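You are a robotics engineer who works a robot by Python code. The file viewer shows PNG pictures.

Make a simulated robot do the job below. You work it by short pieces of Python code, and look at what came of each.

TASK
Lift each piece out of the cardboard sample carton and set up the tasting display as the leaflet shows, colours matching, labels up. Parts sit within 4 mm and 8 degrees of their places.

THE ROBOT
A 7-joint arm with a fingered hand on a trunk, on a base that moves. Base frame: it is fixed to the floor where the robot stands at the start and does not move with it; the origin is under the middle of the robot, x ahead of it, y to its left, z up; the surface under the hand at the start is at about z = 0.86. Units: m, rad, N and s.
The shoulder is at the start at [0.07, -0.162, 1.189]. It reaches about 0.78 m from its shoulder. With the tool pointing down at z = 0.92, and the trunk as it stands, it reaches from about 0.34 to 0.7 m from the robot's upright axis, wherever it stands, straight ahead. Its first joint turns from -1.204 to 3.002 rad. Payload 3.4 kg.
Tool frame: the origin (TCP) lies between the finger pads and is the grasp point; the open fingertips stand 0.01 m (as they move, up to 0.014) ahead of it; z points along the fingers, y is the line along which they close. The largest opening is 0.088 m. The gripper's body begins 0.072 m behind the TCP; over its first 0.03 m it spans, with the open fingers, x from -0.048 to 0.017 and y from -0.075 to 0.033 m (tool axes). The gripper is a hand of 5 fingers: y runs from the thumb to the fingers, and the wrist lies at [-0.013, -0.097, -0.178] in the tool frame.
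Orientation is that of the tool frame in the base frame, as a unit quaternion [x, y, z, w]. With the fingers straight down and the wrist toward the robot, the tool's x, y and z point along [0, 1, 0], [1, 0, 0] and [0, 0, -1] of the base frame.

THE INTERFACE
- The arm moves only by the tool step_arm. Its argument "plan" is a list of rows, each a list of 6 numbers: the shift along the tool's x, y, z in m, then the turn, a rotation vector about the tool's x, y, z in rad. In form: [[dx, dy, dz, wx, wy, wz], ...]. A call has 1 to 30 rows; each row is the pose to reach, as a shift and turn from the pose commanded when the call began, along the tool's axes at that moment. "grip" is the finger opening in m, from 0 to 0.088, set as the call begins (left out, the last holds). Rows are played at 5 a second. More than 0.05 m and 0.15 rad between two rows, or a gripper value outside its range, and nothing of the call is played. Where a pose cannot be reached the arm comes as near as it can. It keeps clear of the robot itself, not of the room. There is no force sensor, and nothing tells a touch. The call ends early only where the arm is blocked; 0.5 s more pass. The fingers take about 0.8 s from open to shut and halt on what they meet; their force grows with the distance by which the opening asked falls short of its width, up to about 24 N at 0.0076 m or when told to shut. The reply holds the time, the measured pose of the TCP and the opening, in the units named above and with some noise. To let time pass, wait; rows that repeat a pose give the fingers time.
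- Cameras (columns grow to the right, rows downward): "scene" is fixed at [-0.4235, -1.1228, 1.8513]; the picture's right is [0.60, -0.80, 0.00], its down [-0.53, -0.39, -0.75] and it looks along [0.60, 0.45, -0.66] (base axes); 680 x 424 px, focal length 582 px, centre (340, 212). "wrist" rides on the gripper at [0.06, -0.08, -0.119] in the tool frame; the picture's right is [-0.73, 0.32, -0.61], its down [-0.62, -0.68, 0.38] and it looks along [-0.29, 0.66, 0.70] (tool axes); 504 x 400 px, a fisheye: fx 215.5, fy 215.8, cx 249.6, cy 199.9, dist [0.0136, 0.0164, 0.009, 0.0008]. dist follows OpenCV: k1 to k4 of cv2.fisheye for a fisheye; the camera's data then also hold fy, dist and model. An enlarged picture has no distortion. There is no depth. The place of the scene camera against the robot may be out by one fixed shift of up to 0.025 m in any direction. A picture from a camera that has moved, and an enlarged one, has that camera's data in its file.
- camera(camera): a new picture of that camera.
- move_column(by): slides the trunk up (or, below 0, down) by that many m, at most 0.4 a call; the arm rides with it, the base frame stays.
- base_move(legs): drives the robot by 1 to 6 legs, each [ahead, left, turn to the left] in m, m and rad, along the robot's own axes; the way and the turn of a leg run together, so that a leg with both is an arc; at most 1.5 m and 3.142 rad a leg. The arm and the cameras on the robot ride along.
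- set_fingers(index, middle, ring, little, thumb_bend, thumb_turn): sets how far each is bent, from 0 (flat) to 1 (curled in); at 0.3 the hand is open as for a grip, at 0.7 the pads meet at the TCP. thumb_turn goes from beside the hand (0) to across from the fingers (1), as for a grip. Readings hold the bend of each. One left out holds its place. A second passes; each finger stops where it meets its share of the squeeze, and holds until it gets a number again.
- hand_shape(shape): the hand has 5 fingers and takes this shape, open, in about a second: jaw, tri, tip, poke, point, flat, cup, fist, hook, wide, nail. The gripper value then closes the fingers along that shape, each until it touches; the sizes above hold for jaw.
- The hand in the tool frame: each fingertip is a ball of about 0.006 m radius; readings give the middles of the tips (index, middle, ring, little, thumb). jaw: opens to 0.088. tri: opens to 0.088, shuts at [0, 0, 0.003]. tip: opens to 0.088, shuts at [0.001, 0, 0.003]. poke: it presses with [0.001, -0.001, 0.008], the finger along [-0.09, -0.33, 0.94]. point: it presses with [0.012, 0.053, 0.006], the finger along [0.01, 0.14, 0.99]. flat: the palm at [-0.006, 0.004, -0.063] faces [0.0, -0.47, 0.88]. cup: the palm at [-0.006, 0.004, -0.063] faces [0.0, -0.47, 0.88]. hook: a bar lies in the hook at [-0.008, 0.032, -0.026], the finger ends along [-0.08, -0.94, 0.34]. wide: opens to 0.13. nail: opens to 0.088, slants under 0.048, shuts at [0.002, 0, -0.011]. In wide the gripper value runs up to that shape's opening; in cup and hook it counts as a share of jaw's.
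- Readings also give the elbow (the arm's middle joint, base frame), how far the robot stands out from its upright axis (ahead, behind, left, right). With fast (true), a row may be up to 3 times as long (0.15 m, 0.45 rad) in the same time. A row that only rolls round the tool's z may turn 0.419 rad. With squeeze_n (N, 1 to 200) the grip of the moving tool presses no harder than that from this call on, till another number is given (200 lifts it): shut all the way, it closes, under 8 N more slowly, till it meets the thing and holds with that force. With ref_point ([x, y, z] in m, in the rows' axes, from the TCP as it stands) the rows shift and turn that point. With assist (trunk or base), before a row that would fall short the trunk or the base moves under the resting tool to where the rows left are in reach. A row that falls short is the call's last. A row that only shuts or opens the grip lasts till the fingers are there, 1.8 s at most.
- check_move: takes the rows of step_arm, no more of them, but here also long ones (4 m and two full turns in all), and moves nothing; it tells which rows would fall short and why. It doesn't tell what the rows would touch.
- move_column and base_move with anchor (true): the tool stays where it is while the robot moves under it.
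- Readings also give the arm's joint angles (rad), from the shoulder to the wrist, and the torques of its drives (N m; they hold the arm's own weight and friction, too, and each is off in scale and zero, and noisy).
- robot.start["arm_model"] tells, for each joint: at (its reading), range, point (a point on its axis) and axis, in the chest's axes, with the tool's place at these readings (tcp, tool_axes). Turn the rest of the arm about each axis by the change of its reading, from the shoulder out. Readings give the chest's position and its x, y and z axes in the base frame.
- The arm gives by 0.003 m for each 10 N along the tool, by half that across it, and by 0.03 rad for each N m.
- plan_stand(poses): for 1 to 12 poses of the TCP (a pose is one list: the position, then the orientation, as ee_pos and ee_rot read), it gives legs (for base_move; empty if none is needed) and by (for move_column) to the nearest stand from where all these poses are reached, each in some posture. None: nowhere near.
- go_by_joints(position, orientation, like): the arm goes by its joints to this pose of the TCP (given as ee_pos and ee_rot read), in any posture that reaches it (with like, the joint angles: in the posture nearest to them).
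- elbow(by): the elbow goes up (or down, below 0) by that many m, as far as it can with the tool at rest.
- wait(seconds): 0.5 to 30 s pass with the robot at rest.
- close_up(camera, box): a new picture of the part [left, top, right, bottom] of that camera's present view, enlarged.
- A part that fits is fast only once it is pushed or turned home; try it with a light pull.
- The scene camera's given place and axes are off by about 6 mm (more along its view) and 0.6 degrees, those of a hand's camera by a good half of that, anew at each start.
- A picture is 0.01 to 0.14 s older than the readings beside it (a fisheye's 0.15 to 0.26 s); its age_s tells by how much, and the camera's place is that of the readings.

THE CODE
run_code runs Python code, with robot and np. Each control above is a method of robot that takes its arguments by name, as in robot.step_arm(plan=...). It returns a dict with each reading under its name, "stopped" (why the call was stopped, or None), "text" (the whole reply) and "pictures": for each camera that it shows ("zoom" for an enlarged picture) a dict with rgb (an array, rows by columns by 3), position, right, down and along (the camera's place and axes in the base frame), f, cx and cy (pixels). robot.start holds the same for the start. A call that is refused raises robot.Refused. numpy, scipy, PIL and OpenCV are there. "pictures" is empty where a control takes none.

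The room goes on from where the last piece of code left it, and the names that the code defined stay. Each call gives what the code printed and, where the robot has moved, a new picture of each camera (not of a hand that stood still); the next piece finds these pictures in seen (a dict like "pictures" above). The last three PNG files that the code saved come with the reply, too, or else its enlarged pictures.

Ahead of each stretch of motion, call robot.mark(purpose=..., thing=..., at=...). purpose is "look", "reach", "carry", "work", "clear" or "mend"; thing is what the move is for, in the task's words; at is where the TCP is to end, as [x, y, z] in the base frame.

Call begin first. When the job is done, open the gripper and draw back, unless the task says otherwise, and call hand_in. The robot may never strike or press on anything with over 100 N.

Request:
begin()

```text
The code runs in /workdir/runs/start0.
time_s: 0.0
ee_pos: [0.3954, -0.0088, 1.1729]
ee_rot: [0.708, 0.707, 0.001, -0.002]
gripper_width: 0.0876
shape: jaw
bend: [0.3, 0.3, 0.3, 0.3, 0.3, 0.97]
fingertips: [[0.0056, 0.0487, 0.002], [-0.0096, 0.0489, 0.003], [-0.0226, 0.0503, 0.0003], [-0.0362, 0.0481, -0.016], [-0.0001, -0.0503, 0.0003]]
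joint angles: [2.386, 0.473, -1.787, 2.196, 1.613, -1.37, 1.703]
joint torques: [9.27, -0.99, 3.91, -1.23, -0.5, -0.14, -0.04]
elbow: [0.2714, -0.2778, 1.3969]
trunk travel left (down, up): [-0.675, 0.265]
robot x, y, heading: [-0.0009, -0.004, 0.0]
stands out: [0.46, 0.261, 0.261, 0.341]
chest position: [0.0012, -0.0007, 1.1887]
chest axes: [[1.0, 0.0, -0.0005], [0.0, 1.0, 0.0012], [0.0005, -0.0012, 1.0]]
at 0 s; pictures: scene, wrist
```

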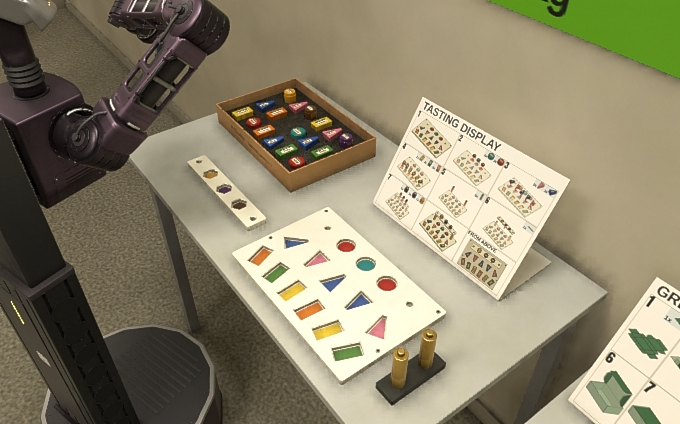

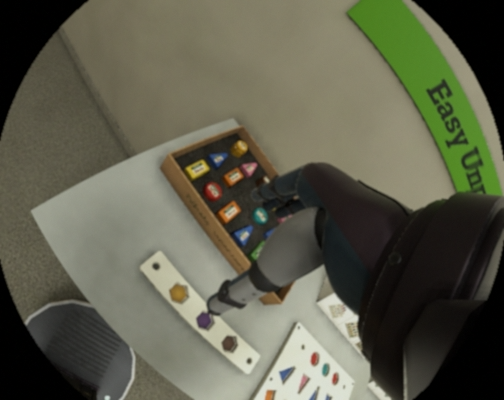

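```python
import numpy as np, cv2
from PIL import Image
print(robot.start.keys())
print(robot.start['arm_model'])
def save(p,name):
    Image.fromarray(p['rgb']).save(name)
r=robot.close_up(camera='scene',box=[365,90,585,305])
z=r['pictures']['zoom']; print(z['rgb'].shape, {k:v for k,v in z.items() if k!='rgb'})
save(z,'leaf.png')
r=robot.close_up(camera='scene',box=[205,70,385,200])
z=r['pictures']['zoom']; save(z,'carton.png'); zc=z
r=robot.close_up(camera='scene',box=[220,195,460,415])
z=r['pictures']['zoom']; save(z,'board.png'); zb=z
print({k:v for k,v in robot.start['pictures']['scene'].items() if k!='rgb'})
print({k:v for k,v in robot.start['pictures']['wrist'].items() if k!='rgb'})
```

```text
dict_keys(['stopped', 'text', 'time_s', 'ee_pos', 'ee_rot', 'gripper_width', 'shape', 'bend', 'fingertips', 'joint angles', 'joint torques', 'elbow', 'trunk travel left (down, up)', 'robot x, y, heading', 'stands out', 'chest position', 'chest axes', 'pictures', 'arm_model'])
{'at': [2.38674, 0.47333, -1.78809, 2.19528, 1.61286, -1.37008, 1.70362], 'range': [[-1.15192, 2.96706], [-0.40143, 2.56563], [-2.56563, 2.56563], [0.03491, 2.51327], [-2.86234, 2.86234], [-1.41372, 1.41372], [-3.00197, 3.00197]], 'point': [[0.0694, -0.0937, 0.0002], [0.0694, -0.1602, 0.0002], [0.1259, -0.2024, 0.0604], [0.2709, -0.276, 0.2058], [0.2942, -0.1909, 0.2039], [0.2975, -0.0185, 0.1619], [0.3306, -0.0185, 0.118]], 'axis': [[0.0, -1.0, 0.0012], [0.7287, -0.0008, -0.6848], [0.6096, -0.4551, 0.6491], [-0.6443, 0.1927, 0.7401], [0.0183, 0.9713, -0.237], [0.7909, 0.1309, 0.5977], [0.603, -0.0008, -0.7977]], 'slides': [False, False, False, False, False, False, False], 'tcp': [0.3946, -0.006, -0.0158], 'tool_axes': [[0.0018, 1.0, 0.0003], [1.0, -0.0018, 0.0015], [0.0015, 0.0003, -1.0]]}
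(424, 680, 3) {'position': array([-0.4235, -1.1228,  1.8513]), 'right': array([ 0.5994, -0.8005,  0.    ]), 'down': array([-0.5252, -0.3933, -0.7546]), 'along': array([ 0.6041,  0.4523, -0.6561]), 'f': 1148.7, 'cx': 73.8, 'cy': 240.6, 'age_s': 0.019}
{'position': array([-0.4235, -1.1228,  1.8513]), 'right': array([ 0.5994, -0.8005,  0.    ]), 'down': array([-0.5252, -0.3933, -0.7546]), 'along': array([ 0.6041,  0.4523, -0.6561]), 'f': 582.5, 'cx': 340.0, 'cy': 212.0, 'age_s': 0.019}
{'position': array([0.3165, 0.0515, 1.2907]), 'right': array([ 0.3213, -0.7278,  0.6059]), 'down': array([-0.6827, -0.6214, -0.3844]), 'along': array([ 0.6563, -0.2902, -0.6965]), 'f': 215.5, 'cx': 249.6, 'cy': 199.9, 'fy': 215.8, 'dist': array([0.0136, 0.0164, 0.009 , 0.0008]), 'model': 'fisheye', 'age_s': 0.178}
at 0 s; pictures: leaf.png, carton.png, board.png
```

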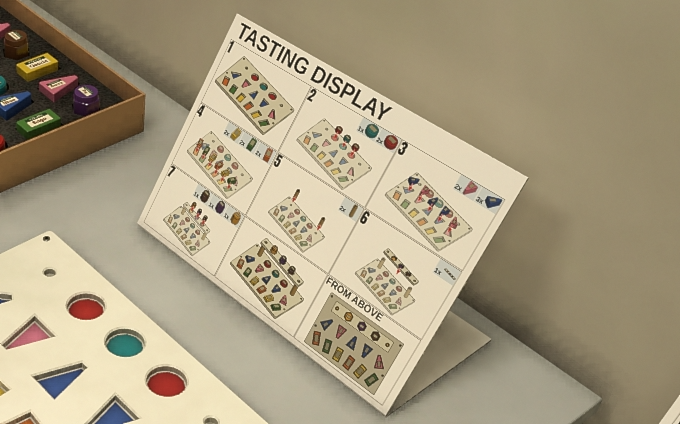

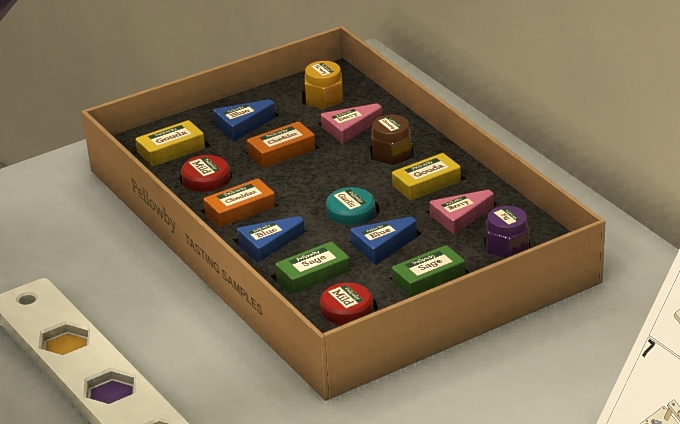

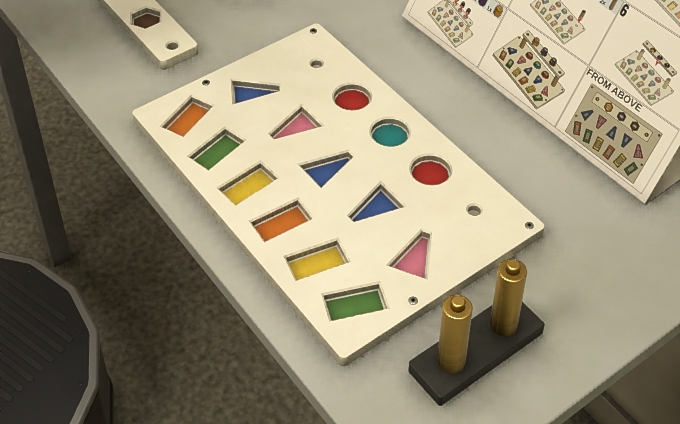

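```python
def zoom(box,cam='scene'):
    r=robot.close_up(camera=cam,box=box)
    return r['pictures']['zoom']
def ray(p,u,v):
    if p.get('model')=='fisheye':
        K=np.array([[p['f'],0,p['cx']],[0,p['fy'],p['cy']],[0,0,1.]])
        xy=cv2.fisheye.undistortPoints(np.array([[[u,v]]],float),K,np.array(p['dist']))[0,0]
        d=xy[0]*np.array(p['right'])+xy[1]*np.array(p['down'])+np.array(p['along'])
    else:
        d=(u-p['cx'])/p['f']*np.array(p['right'])+(v-p['cy'])/p['f']*np.array(p['down'])+np.array(p['along'])
    return d/np.linalg.norm(d)
def onz(p,u,v,z):
    d=ray(p,u,v); o=np.array(p['position']); return o+d*(z-o[2])/d[2]
def proj(p,X):
    X=np.asarray(X,float); sh=X.shape[:-1]; X=X.reshape(-1,3)-np.array(p['position'])
    c=np.stack([X@np.array(p['right']),X@np.array(p['down']),X@np.array(p['along'])],1)
    if p.get('model')=='fisheye':
        r=np.hypot(c[:,0],c[:,1]); th=np.arctan2(r,c[:,2]); k=p['dist']
        td=th*(1+k[0]*th**2+k[1]*th**4+k[2]*th**6+k[3]*th**8)
        s=td/np.maximum(r,1e-12)
        uv=np.stack([p['f']*c[:,0]*s+p['cx'],p['fy']*c[:,1]*s+p['cy']],1)
    else:
        uv=np.stack([p['f']*c[:,0]/c[:,2]+p['cx'],p['f']*c[:,1]/c[:,2]+p['cy']],1)
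    return uv.reshape(sh+(2,))
zs=[]
for b in [[400,110,500,172],[450,135,560,205],[385,150,485,215],[435,190,545,260],[372,175,472,240],[440,225,540,300]]:
    zs.append(zoom(b))
def up(im,s): return cv2.resize(im,None,fx=s,fy=s,interpolation=cv2.INTER_CUBIC)
Image.fromarray(np.vstack([np.hstack([zs[0]['rgb'],zs[1]['rgb']]),np.hstack([zs[2]['rgb'],zs[3]['rgb']]),np.hstack([zs[4]['rgb'],zs[5]['rgb']])])).save('l1.png')
```

```text
at 0 s; pictures: l1.png
```

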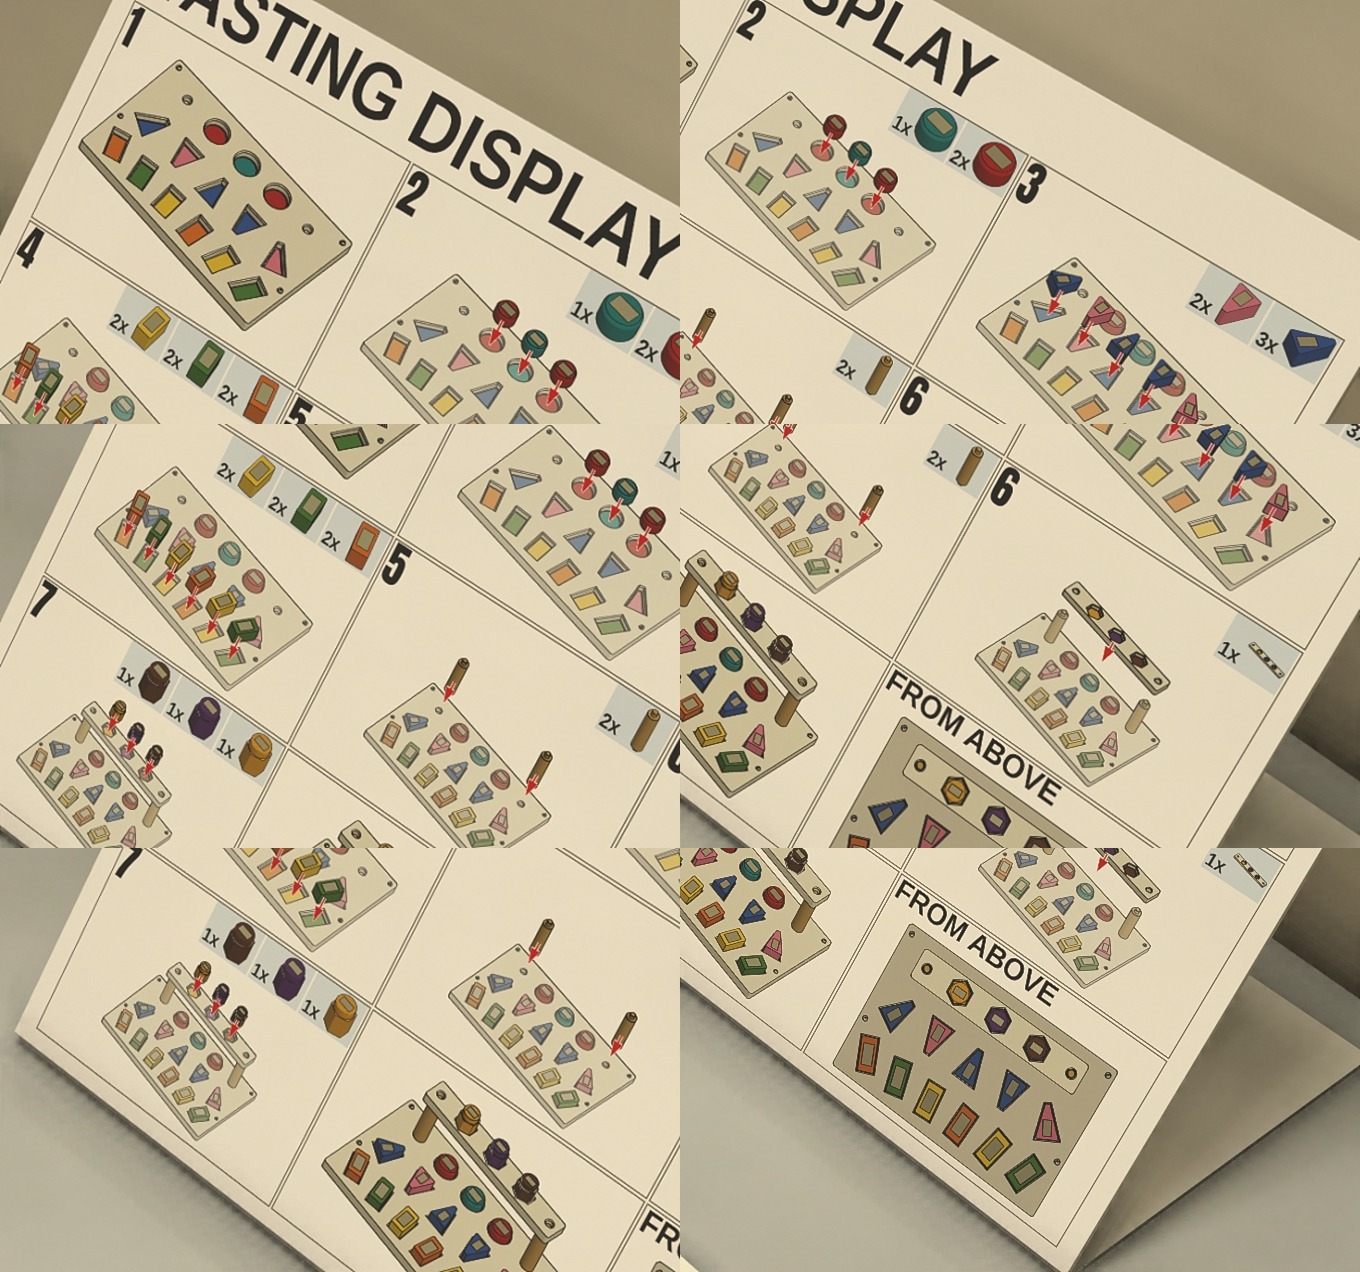

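```python
import time
Z={}
boxes={'c1':[212,76,325,146],'c2':[265,100,378,171],'c3':[240,125,353,195],'sh':[170,150,300,231],'po':[350,322,480,403]}
for k,b in boxes.items(): Z[k]=zoom(b)
Image.fromarray(np.vstack([np.hstack([Z['c1']['rgb'],Z['c2']['rgb']]),np.hstack([Z['c3']['rgb'],Z['sh']['rgb']])])).save('a.png')
Image.fromarray(up(Z['po']['rgb'],2)).save('b.png')
w=robot.camera(camera='wrist')['pictures']['wrist']
Image.fromarray(up(w['rgb'],2.5)).save('c.png')
```

```text
at 0 s; pictures: a.png, b.png, c.png
```

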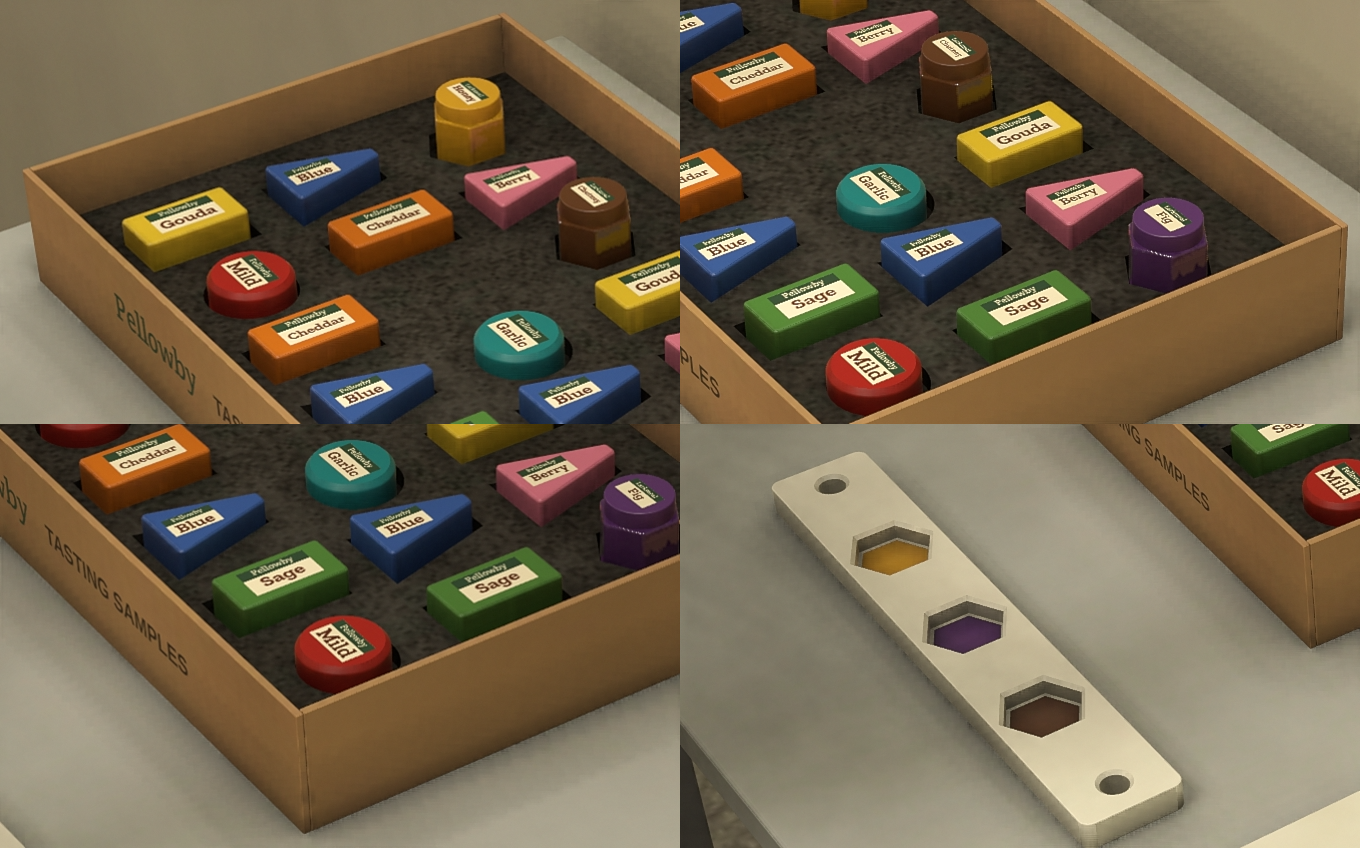

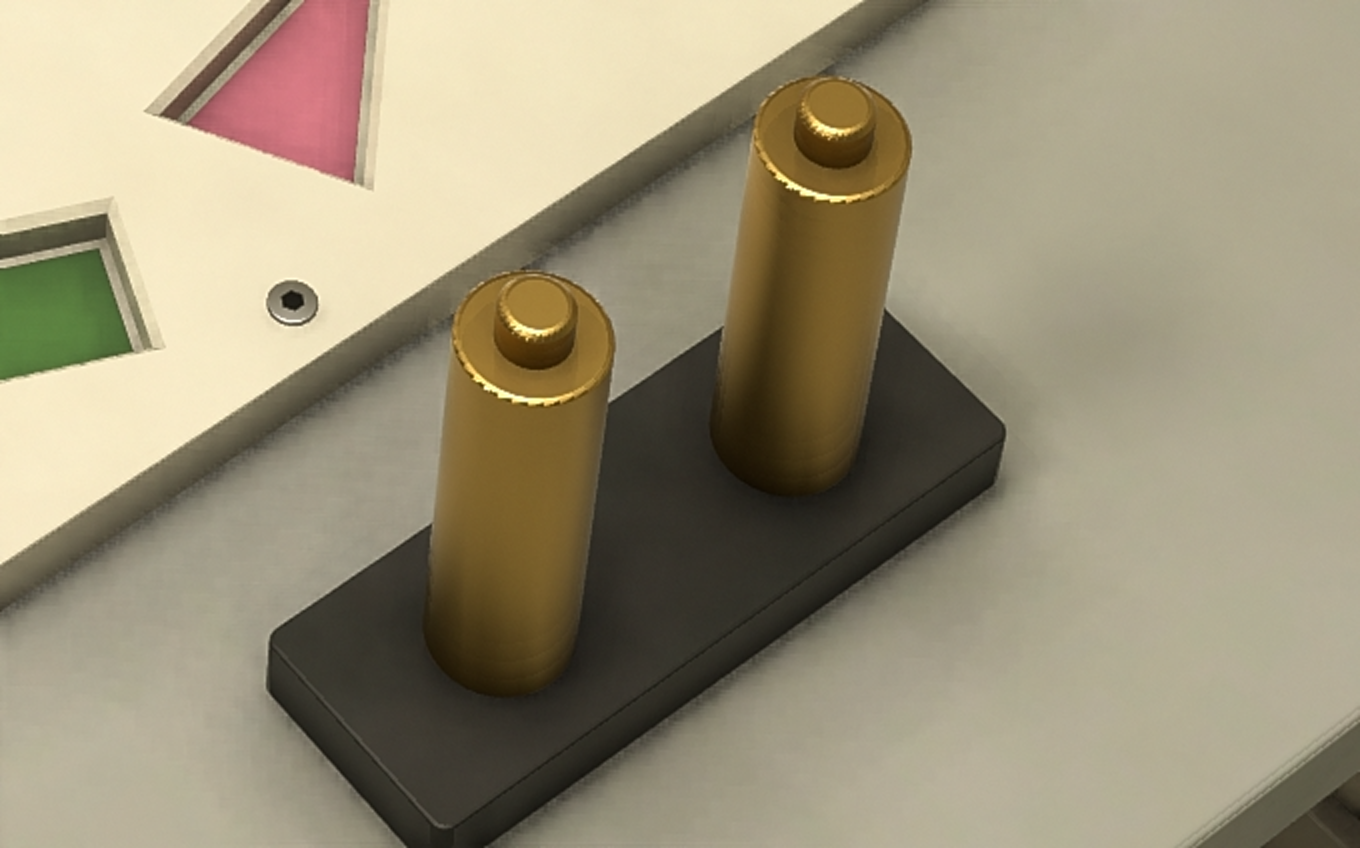

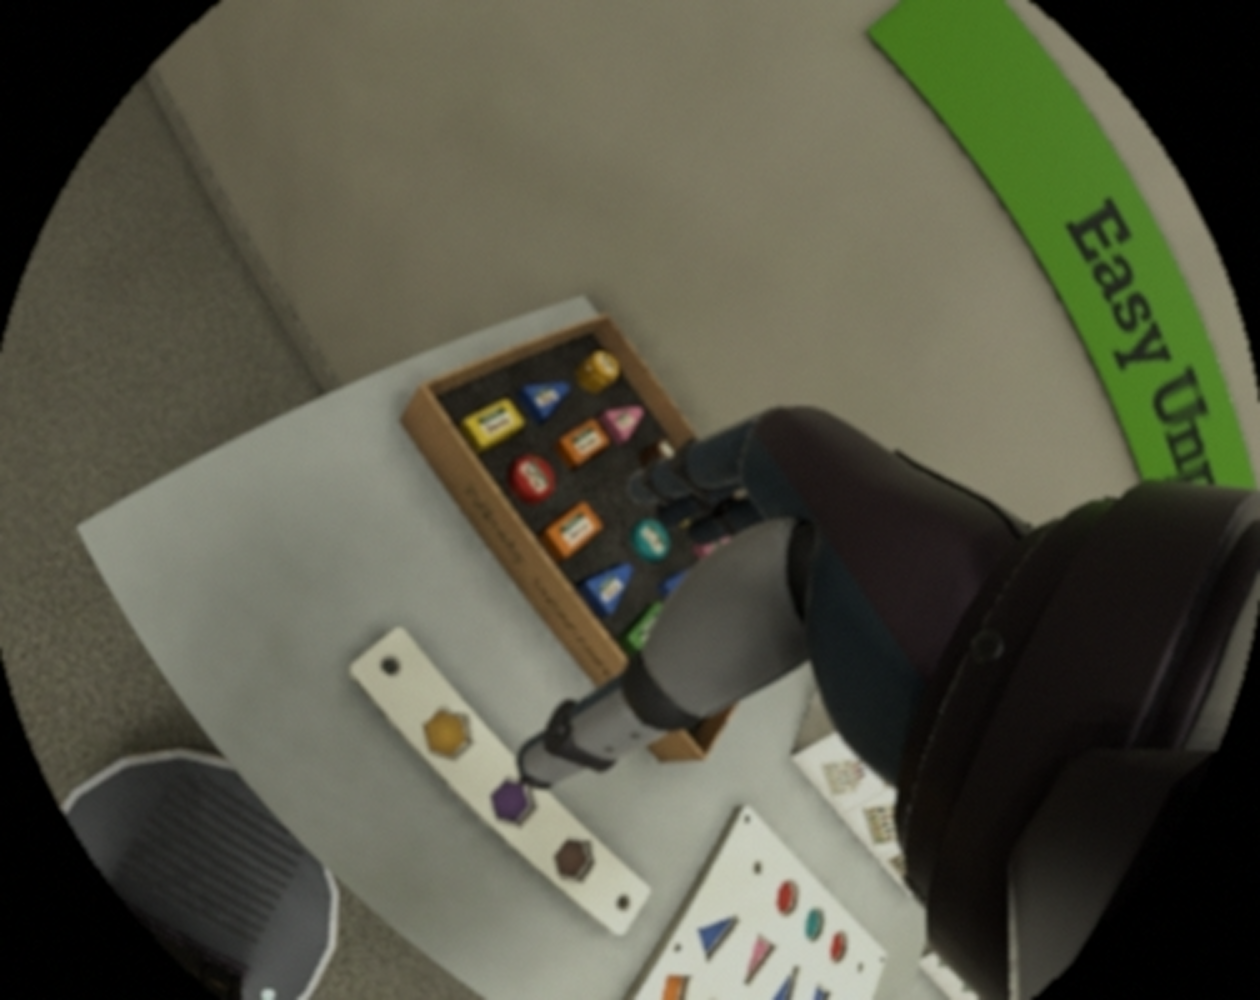

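```python
import pickle, os
S0={k:v for k,v in robot.start['pictures']['scene'].items() if k!='rgb'}
def mosaic(x0,y0,x1,y1,n=1):
    # scene mosaic with 6x
    s=6
    W=int((x1-x0)*s); H=int((y1-y0)*s)
    acc=np.zeros((H,W,3)); wt=np.zeros((H,W))
    f=582.5*s; cx=(340-x0)*s; cy=(212-y0)*s
    xs=np.linspace(x0,max(x0,x1-113),max(1,int(np.ceil((x1-x0-113)/104))+1)); ys=np.linspace(y0,max(y0,y1-70),max(1,int(np.ceil((y1-y0-70)/63))+1))
    for a in xs:
        for b in ys:
          for _ in range(n):
            a=int(round(a)); b=int(round(b))
            z=zoom([a,b,a+113,b+70])
            k=f/z['f']
            # continuous coords (pixel centre at +0.5)
            M=np.array([[k,0,cx-k*z['cx']+0.5*k-0.5],[0,k,cy-k*z['cy']+0.5*k-0.5]])
            im=cv2.warpAffine(z['rgb'].astype(np.float32),M,(W,H),flags=cv2.INTER_CUBIC)
            m=np.zeros(z['rgb'].shape[:2],np.float32); m[3:-3,3:-3]=1
            m=cv2.warpAffine(m,M,(W,H))
            acc+=im*m[...,None]; wt+=m
    rgb=np.clip(acc/np.maximum(wt,1e-6)[...,None],0,255).astype(np.uint8)
    p=dict(S0); p.update(rgb=rgb,f=f,cx=cx-0.5,cy=cy-0.5)
    return p
z=zoom([200,100,313,170]); print({k:v for k,v in z.items() if k in('f','cx','cy')}, z['rgb'].shape)
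z=zoom([283,177,397,247]); print({k:v for k,v in z.items() if k in('f','cx','cy')}, z['rgb'].shape)
t=time.time()
M0=mosaic(120,60,620,424)
print(time.time()-t, M0['rgb'].shape)
pickle.dump(M0,open('M0.pkl','wb'))
def ortho(p,z,xr,yr,res=0.0005):
    xs=np.arange(xr[1],xr[0],-res); ys=np.arange(yr[1],yr[0],-res)
    X,Y=np.meshgrid(xs,ys,indexing='ij')
    uv=proj(p,np.stack([X,Y,np.full_like(X,z)],-1)).astype(np.float32)
    return cv2.remap(p['rgb'],uv[...,0],uv[...,1],cv2.INTER_CUBIC)
def grid(im,xr,yr,res,step=0.05):
    im=im.copy()
    for x in np.arange(np.ceil(xr[0]/step)*step,xr[1],step):
        v=int(round((xr[1]-x)/res)); cv2.line(im,(0,v),(12,v),(255,255,255),1); cv2.putText(im,'%.2f'%x,(14,v+4),0,0.4,(255,255,255),1)
    for y in np.arange(np.ceil(yr[0]/step)*step,yr[1],step):
        u=int(round((yr[1]-y)/res)); cv2.line(im,(u,0),(u,12),(255,255,255),1); cv2.putText(im,'%.2f'%y,(u-18,25),0,0.4,(255,255,255),1)
    return im
xr=(0.15,0.85); yr=(-0.85,0.35)
Image.fromarray(grid(ortho(M0,0.87,xr,yr,0.0008),xr,yr,0.0008)).save('a.png')
```

```text
{'f': 3505.1, 'cx': 842.5, 'cy': 675.4} (424, 680, 3)
{'f': 3474.4, 'cx': 340.0, 'cy': 212.0} (424, 680, 3)
35.14146184921265 (2184, 3000, 3)
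at 0 s; pictures: a.png
```

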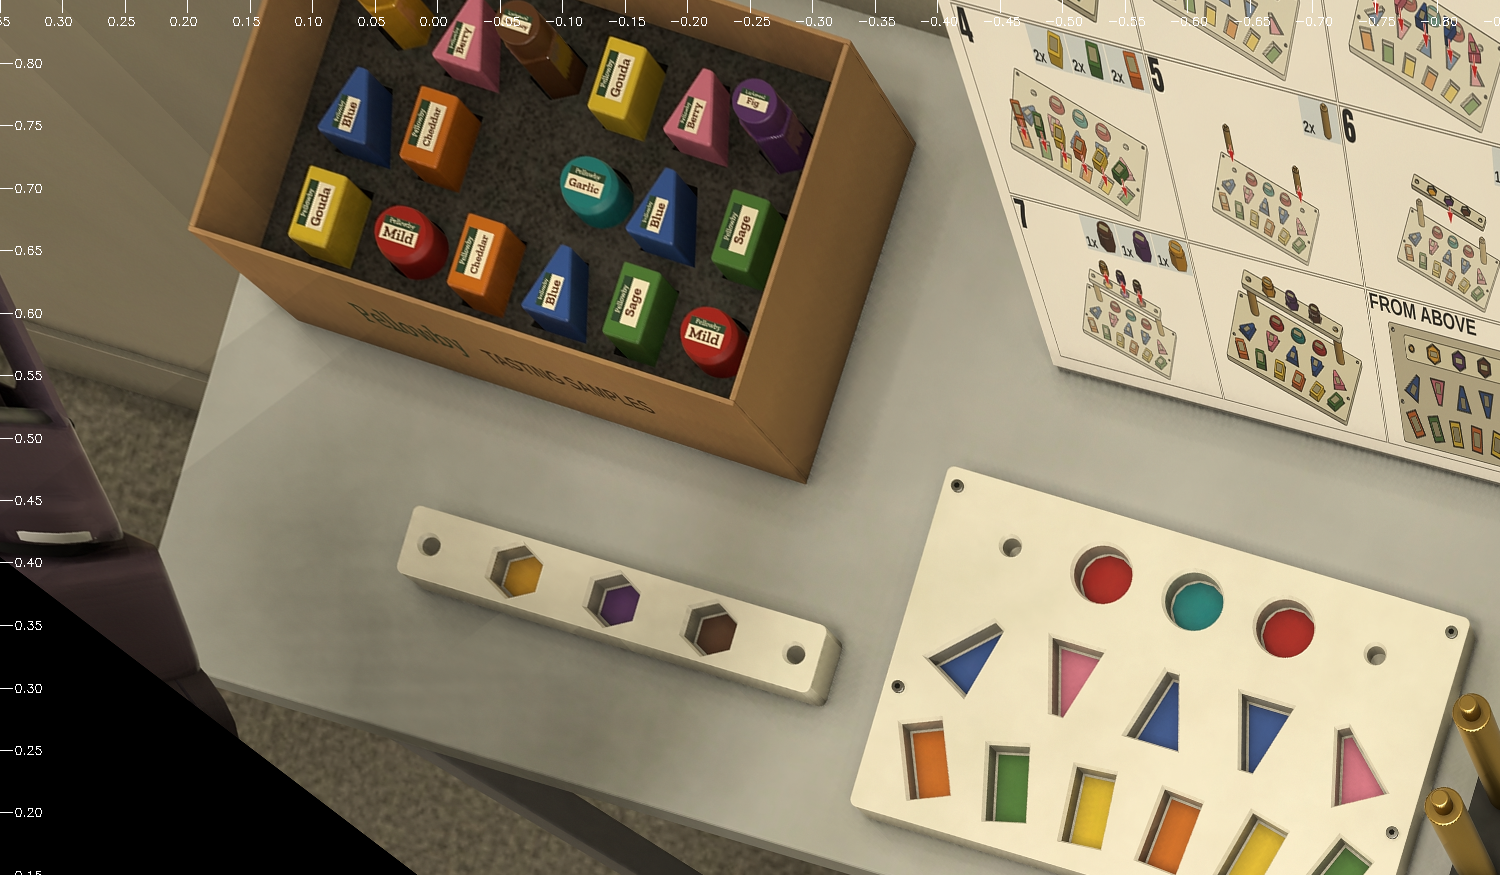

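```python
xr=(-0.15,0.9); yr=(-1.15,0.3)
Image.fromarray(grid(ortho(M0,0.87,xr,yr,0.001),xr,yr,0.001,0.1)).save('a.png')
W0={}
for k,b in {'car':[160,120,280,240],'sh':[130,245,270,385],'bo':[240,310,360,400],'hand':[190,160,350,330]}.items():
    W0[k]=zoom(b,'wrist'); print(k,W0[k]['rgb'].shape,{a:v for a,v in W0[k].items() if a!='rgb'})
Image.fromarray(up(np.vstack([np.hstack([W0['car']['rgb'],W0['sh']['rgb']]),np.hstack([W0['bo']['rgb'],W0['hand']['rgb']])]),1.5)).save('b.png')
```

```text
car (504, 504, 3) {'position': array([0.3165, 0.0515, 1.2907]), 'right': array([ 0.3213, -0.7278,  0.6059]), 'down': array([-0.6827, -0.6214, -0.3844]), 'along': array([ 0.6563, -0.2902, -0.6965]), 'f': 826.6, 'cx': 381.3, 'cy': 339.3, 'age_s': 0.178}
sh (504, 504, 3) {'position': array([0.3165, 0.0515, 1.2907]), 'right': array([ 0.3213, -0.7278,  0.6059]), 'down': array([-0.6827, -0.6214, -0.3844]), 'along': array([ 0.6563, -0.2902, -0.6965]), 'f': 479.2, 'cx': 418.2, 'cy': -102.1, 'age_s': 0.178}
bo (504, 504, 3) {'position': array([0.3165, 0.0515, 1.2907]), 'right': array([ 0.3213, -0.7278,  0.6059]), 'down': array([-0.6827, -0.6214, -0.3844]), 'along': array([ 0.6563, -0.2902, -0.6965]), 'f': 588.3, 'cx': 40.1, 'cy': -327.6, 'age_s': 0.178}
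hand (504, 504, 3) {'position': array([0.3165, 0.0515, 1.2907]), 'right': array([ 0.3213, -0.7278,  0.6059]), 'down': array([-0.6827, -0.6214, -0.3844]), 'along': array([ 0.6563, -0.2902, -0.6965]), 'f': 536.5, 'cx': 184.9, 'cy': 107.5, 'age_s': 0.178}
at 0 s; pictures: a.png, b.png
```

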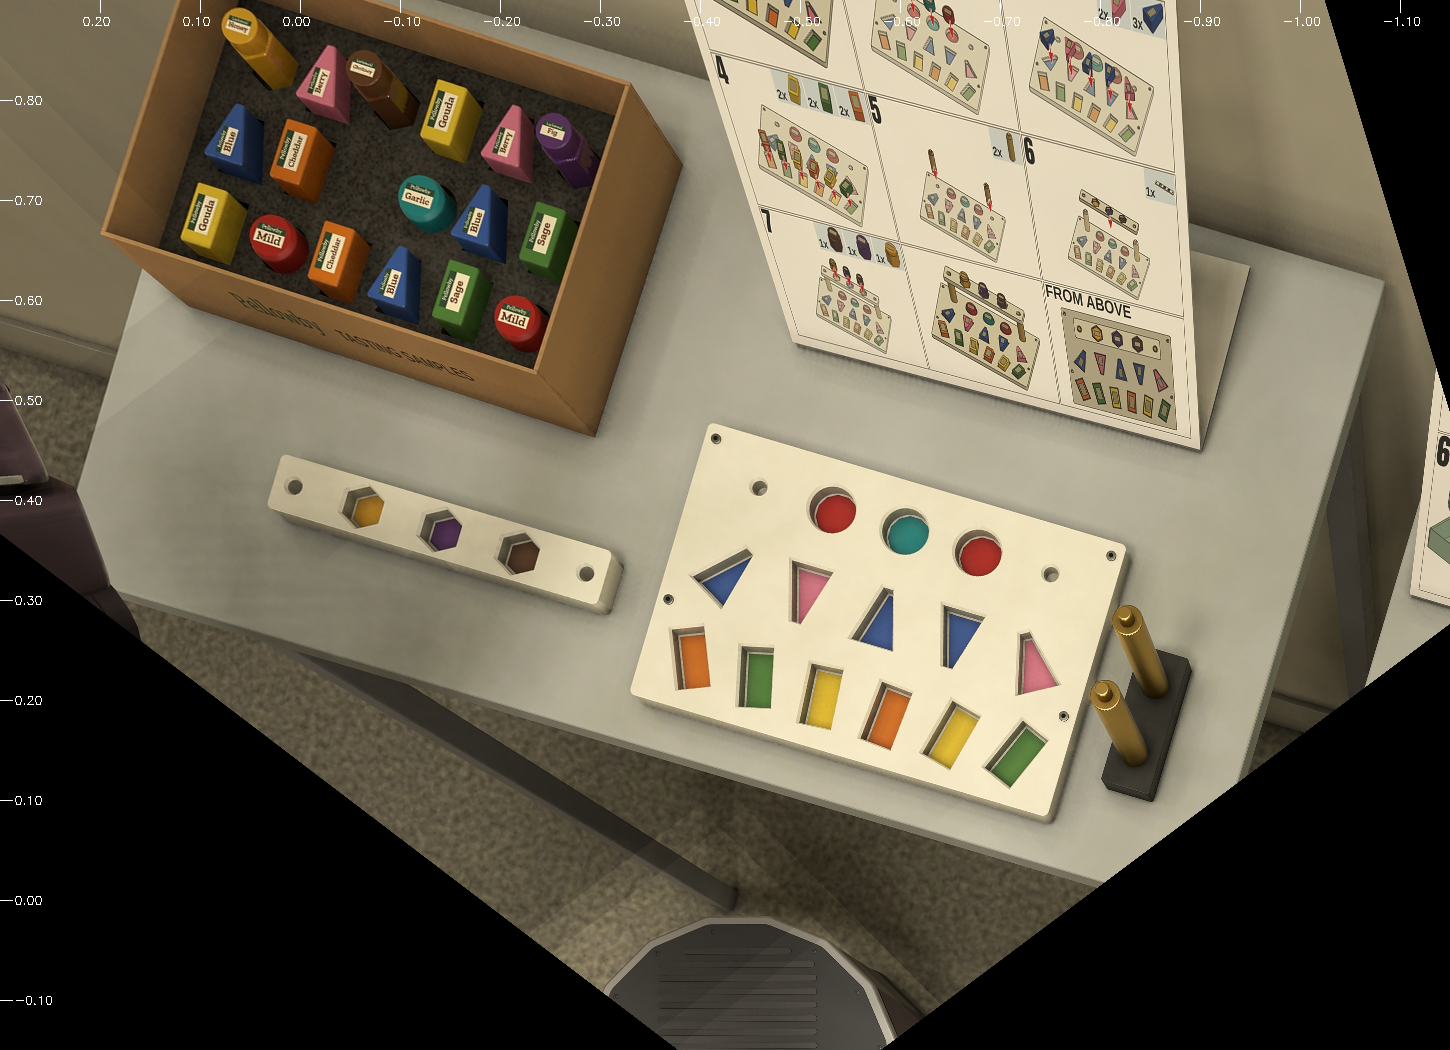

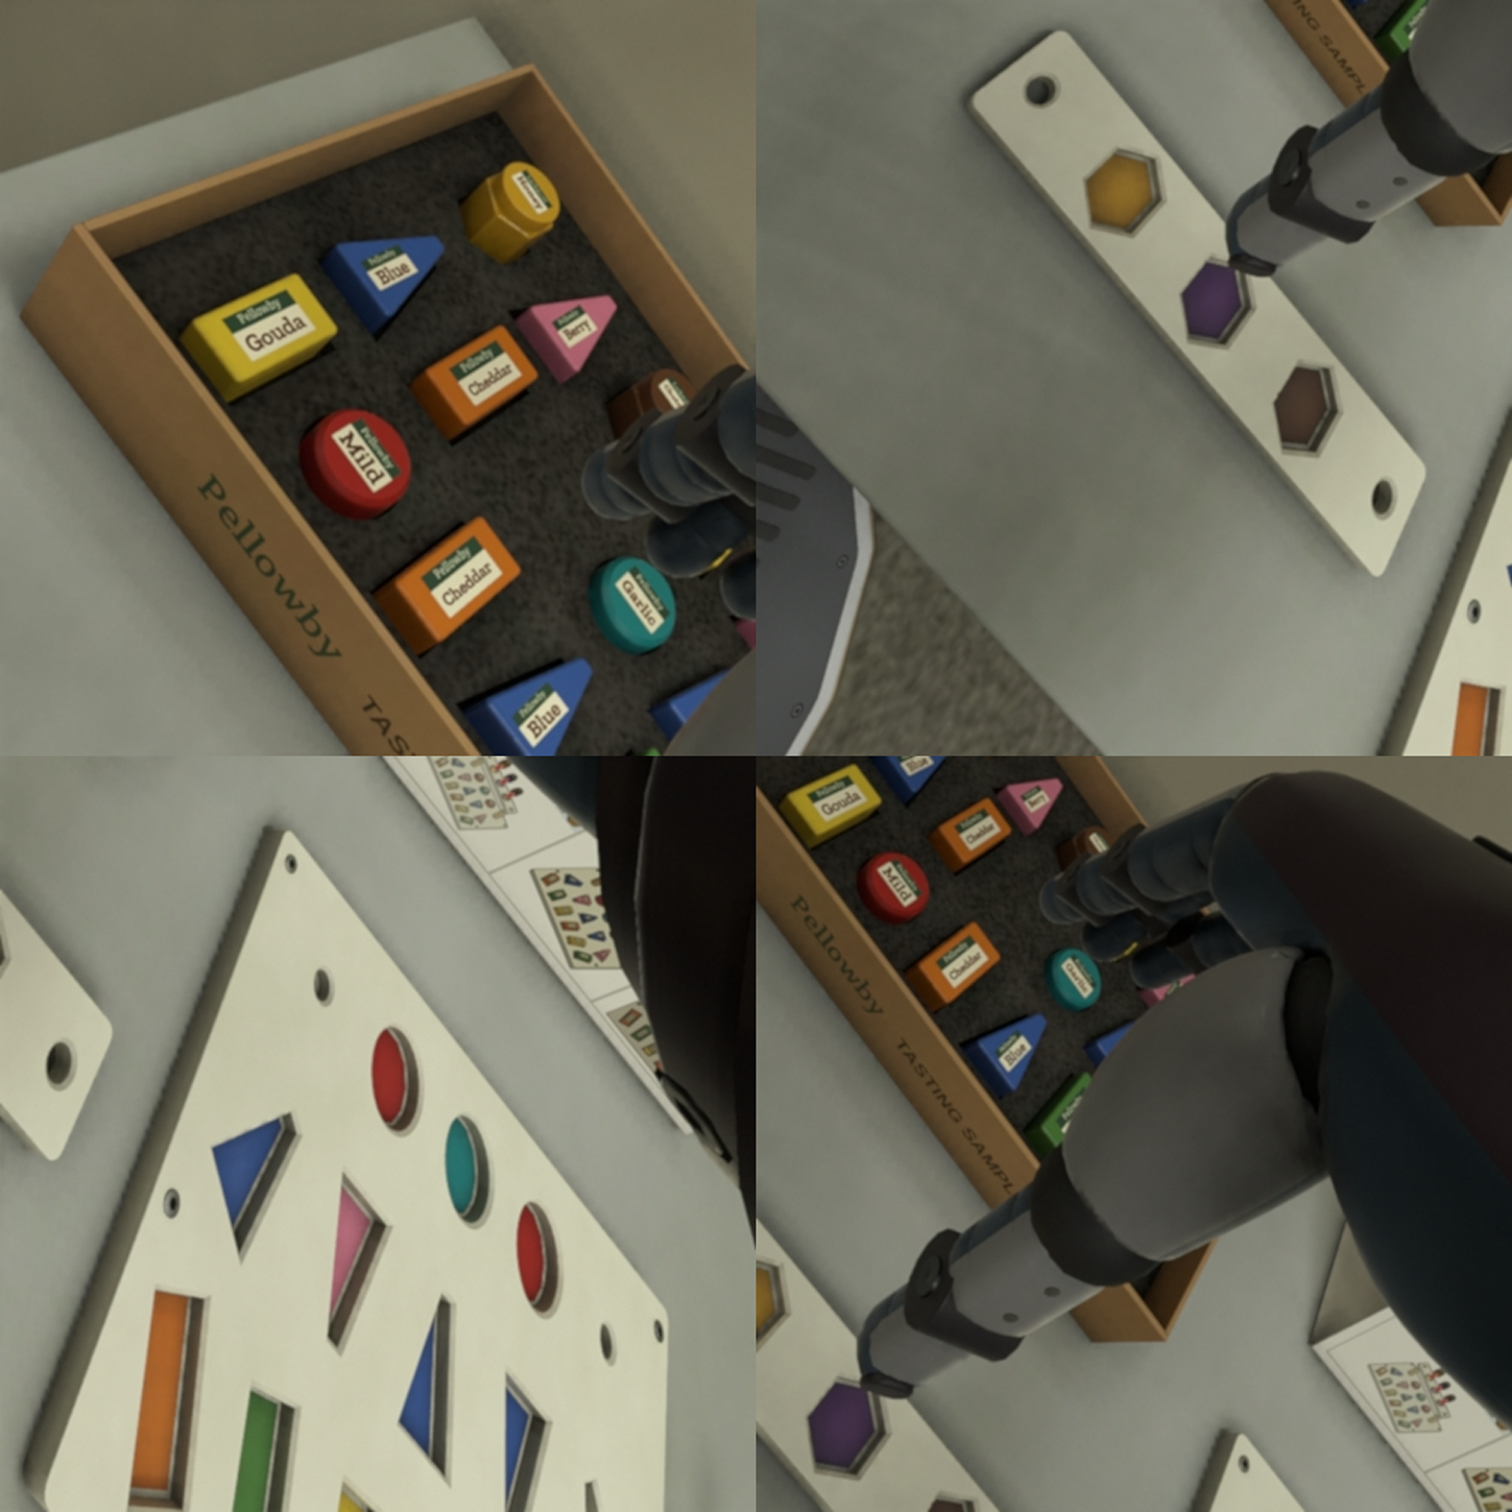

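```python
pickle.dump(W0,open('W0.pkl','wb'))
xr=(0.08,0.5); yr=(-0.86,-0.3)
a=grid(ortho(M0,0.875,xr,yr,0.0004),xr,yr,0.0004)
Image.fromarray(a).save('a.png')
b=grid(ortho(W0['bo'],0.875,xr,yr,0.0004),xr,yr,0.0004)
Image.fromarray(b).save('b.png')
xr=(0.25,0.5); yr=(-0.36,0.08)
Image.fromarray(np.vstack([grid(ortho(M0,0.875,xr,yr,0.0004),xr,yr,0.0004),grid(ortho(W0['sh'],0.875,xr,yr,0.0004),xr,yr,0.0004)])).save('c.png')
```

```text
at 0 s; pictures: a.png, b.png, c.png
```

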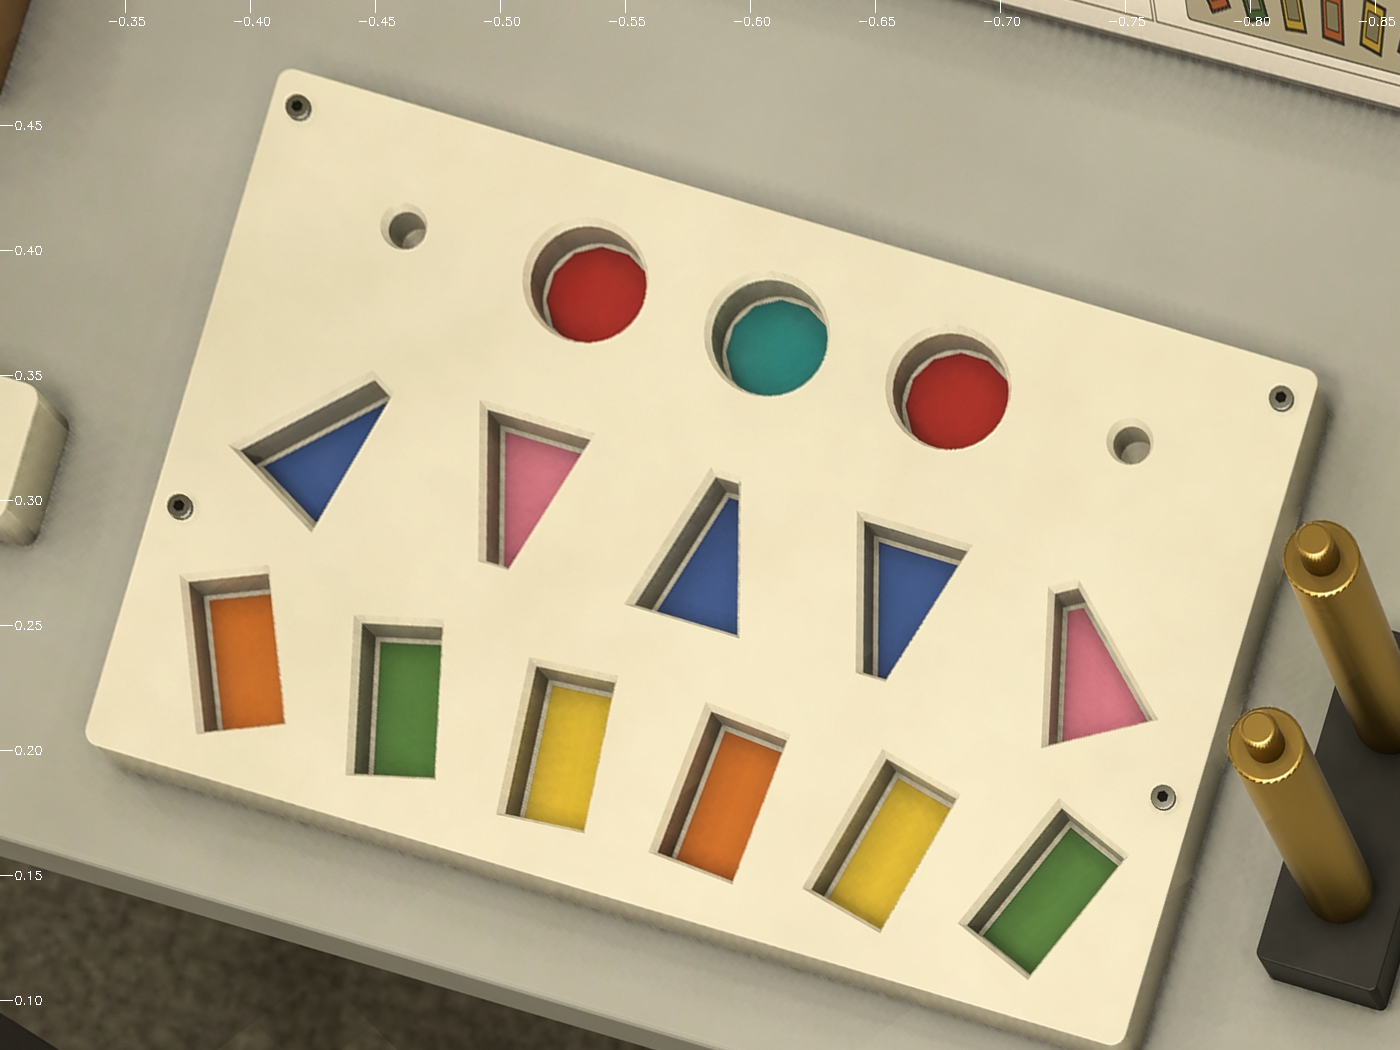

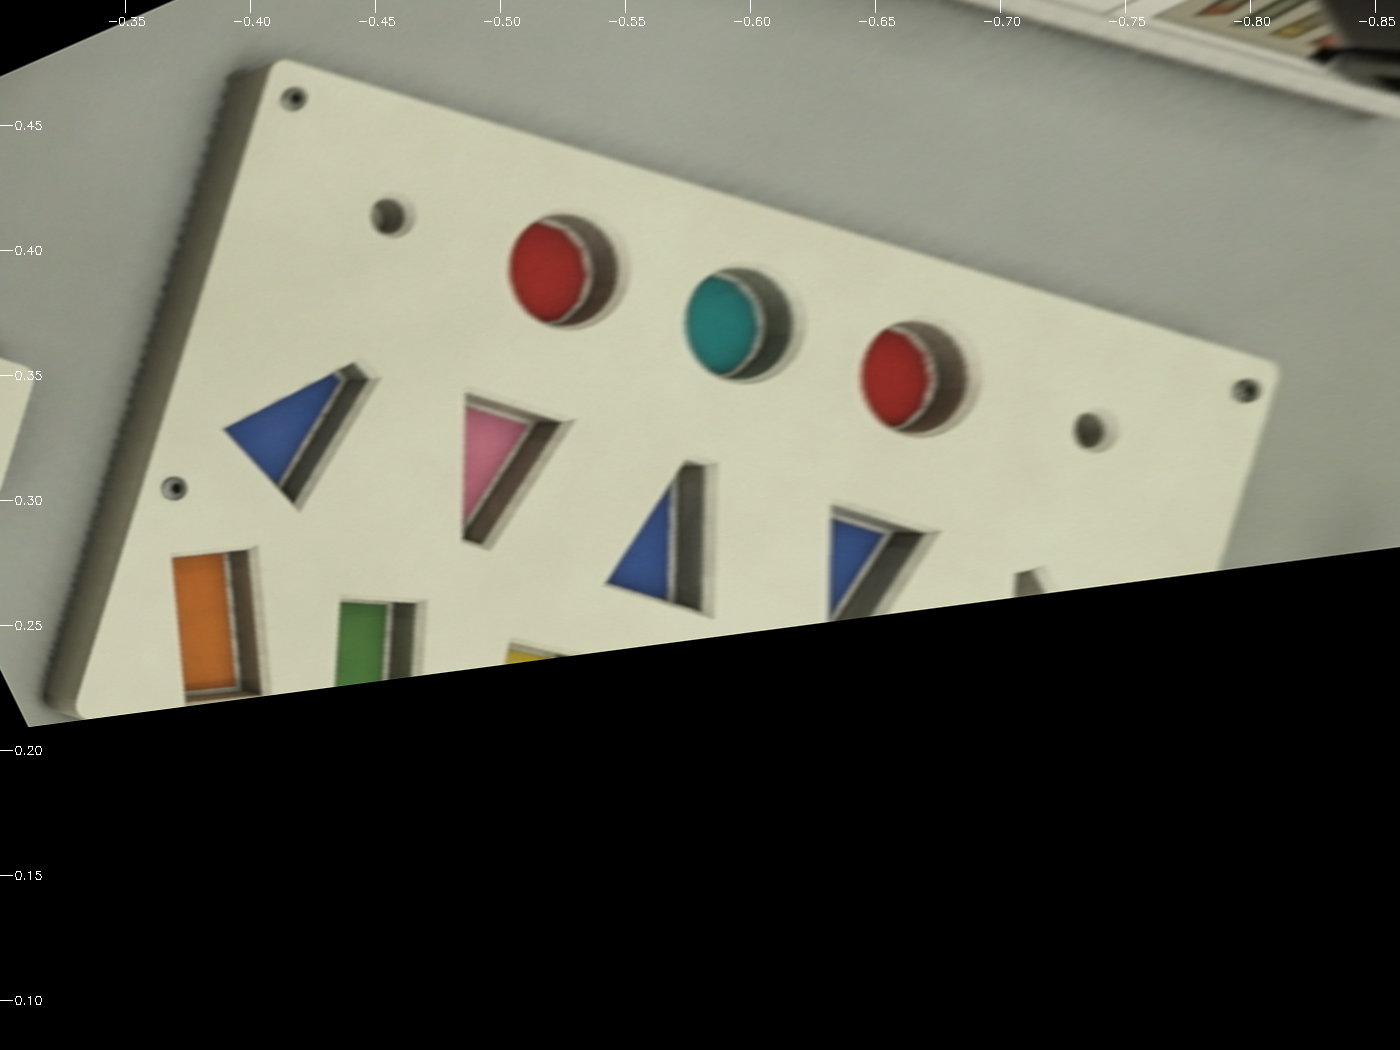

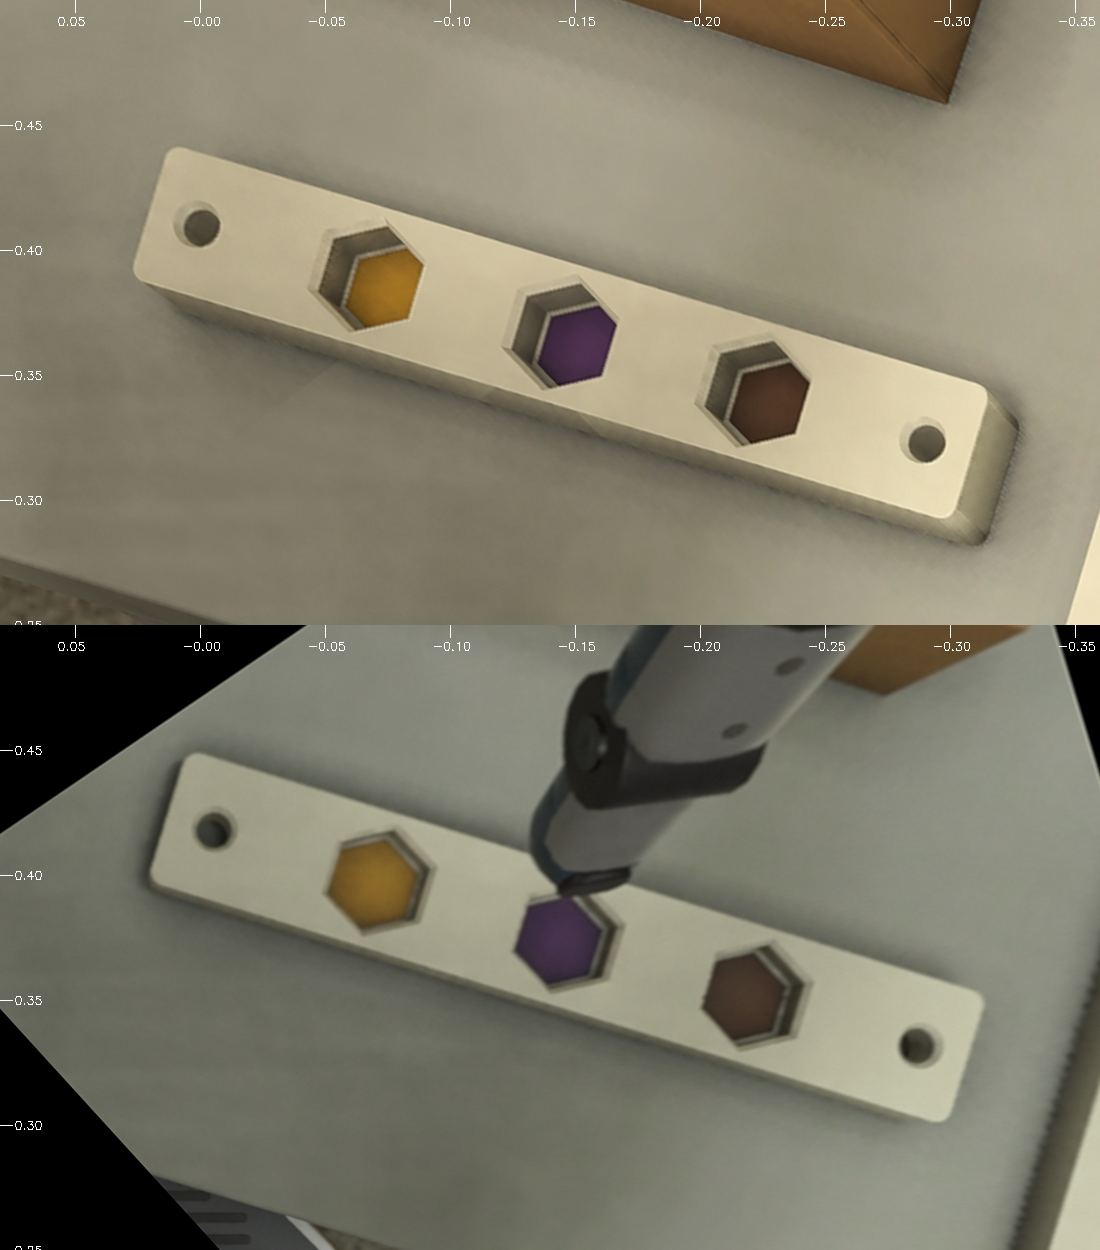

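```python
xr=(0.48,0.82); yr=(-0.32,0.16)
a=grid(ortho(M0,0.905,xr,yr,0.00035),xr,yr,0.00035)
Image.fromarray(a).save('a.png')
b=grid(ortho(W0['car'],0.905,xr,yr,0.00035),xr,yr,0.00035)
Image.fromarray(b).save('b.png')
```

```text
at 0 s; pictures: a.png, b.png
```

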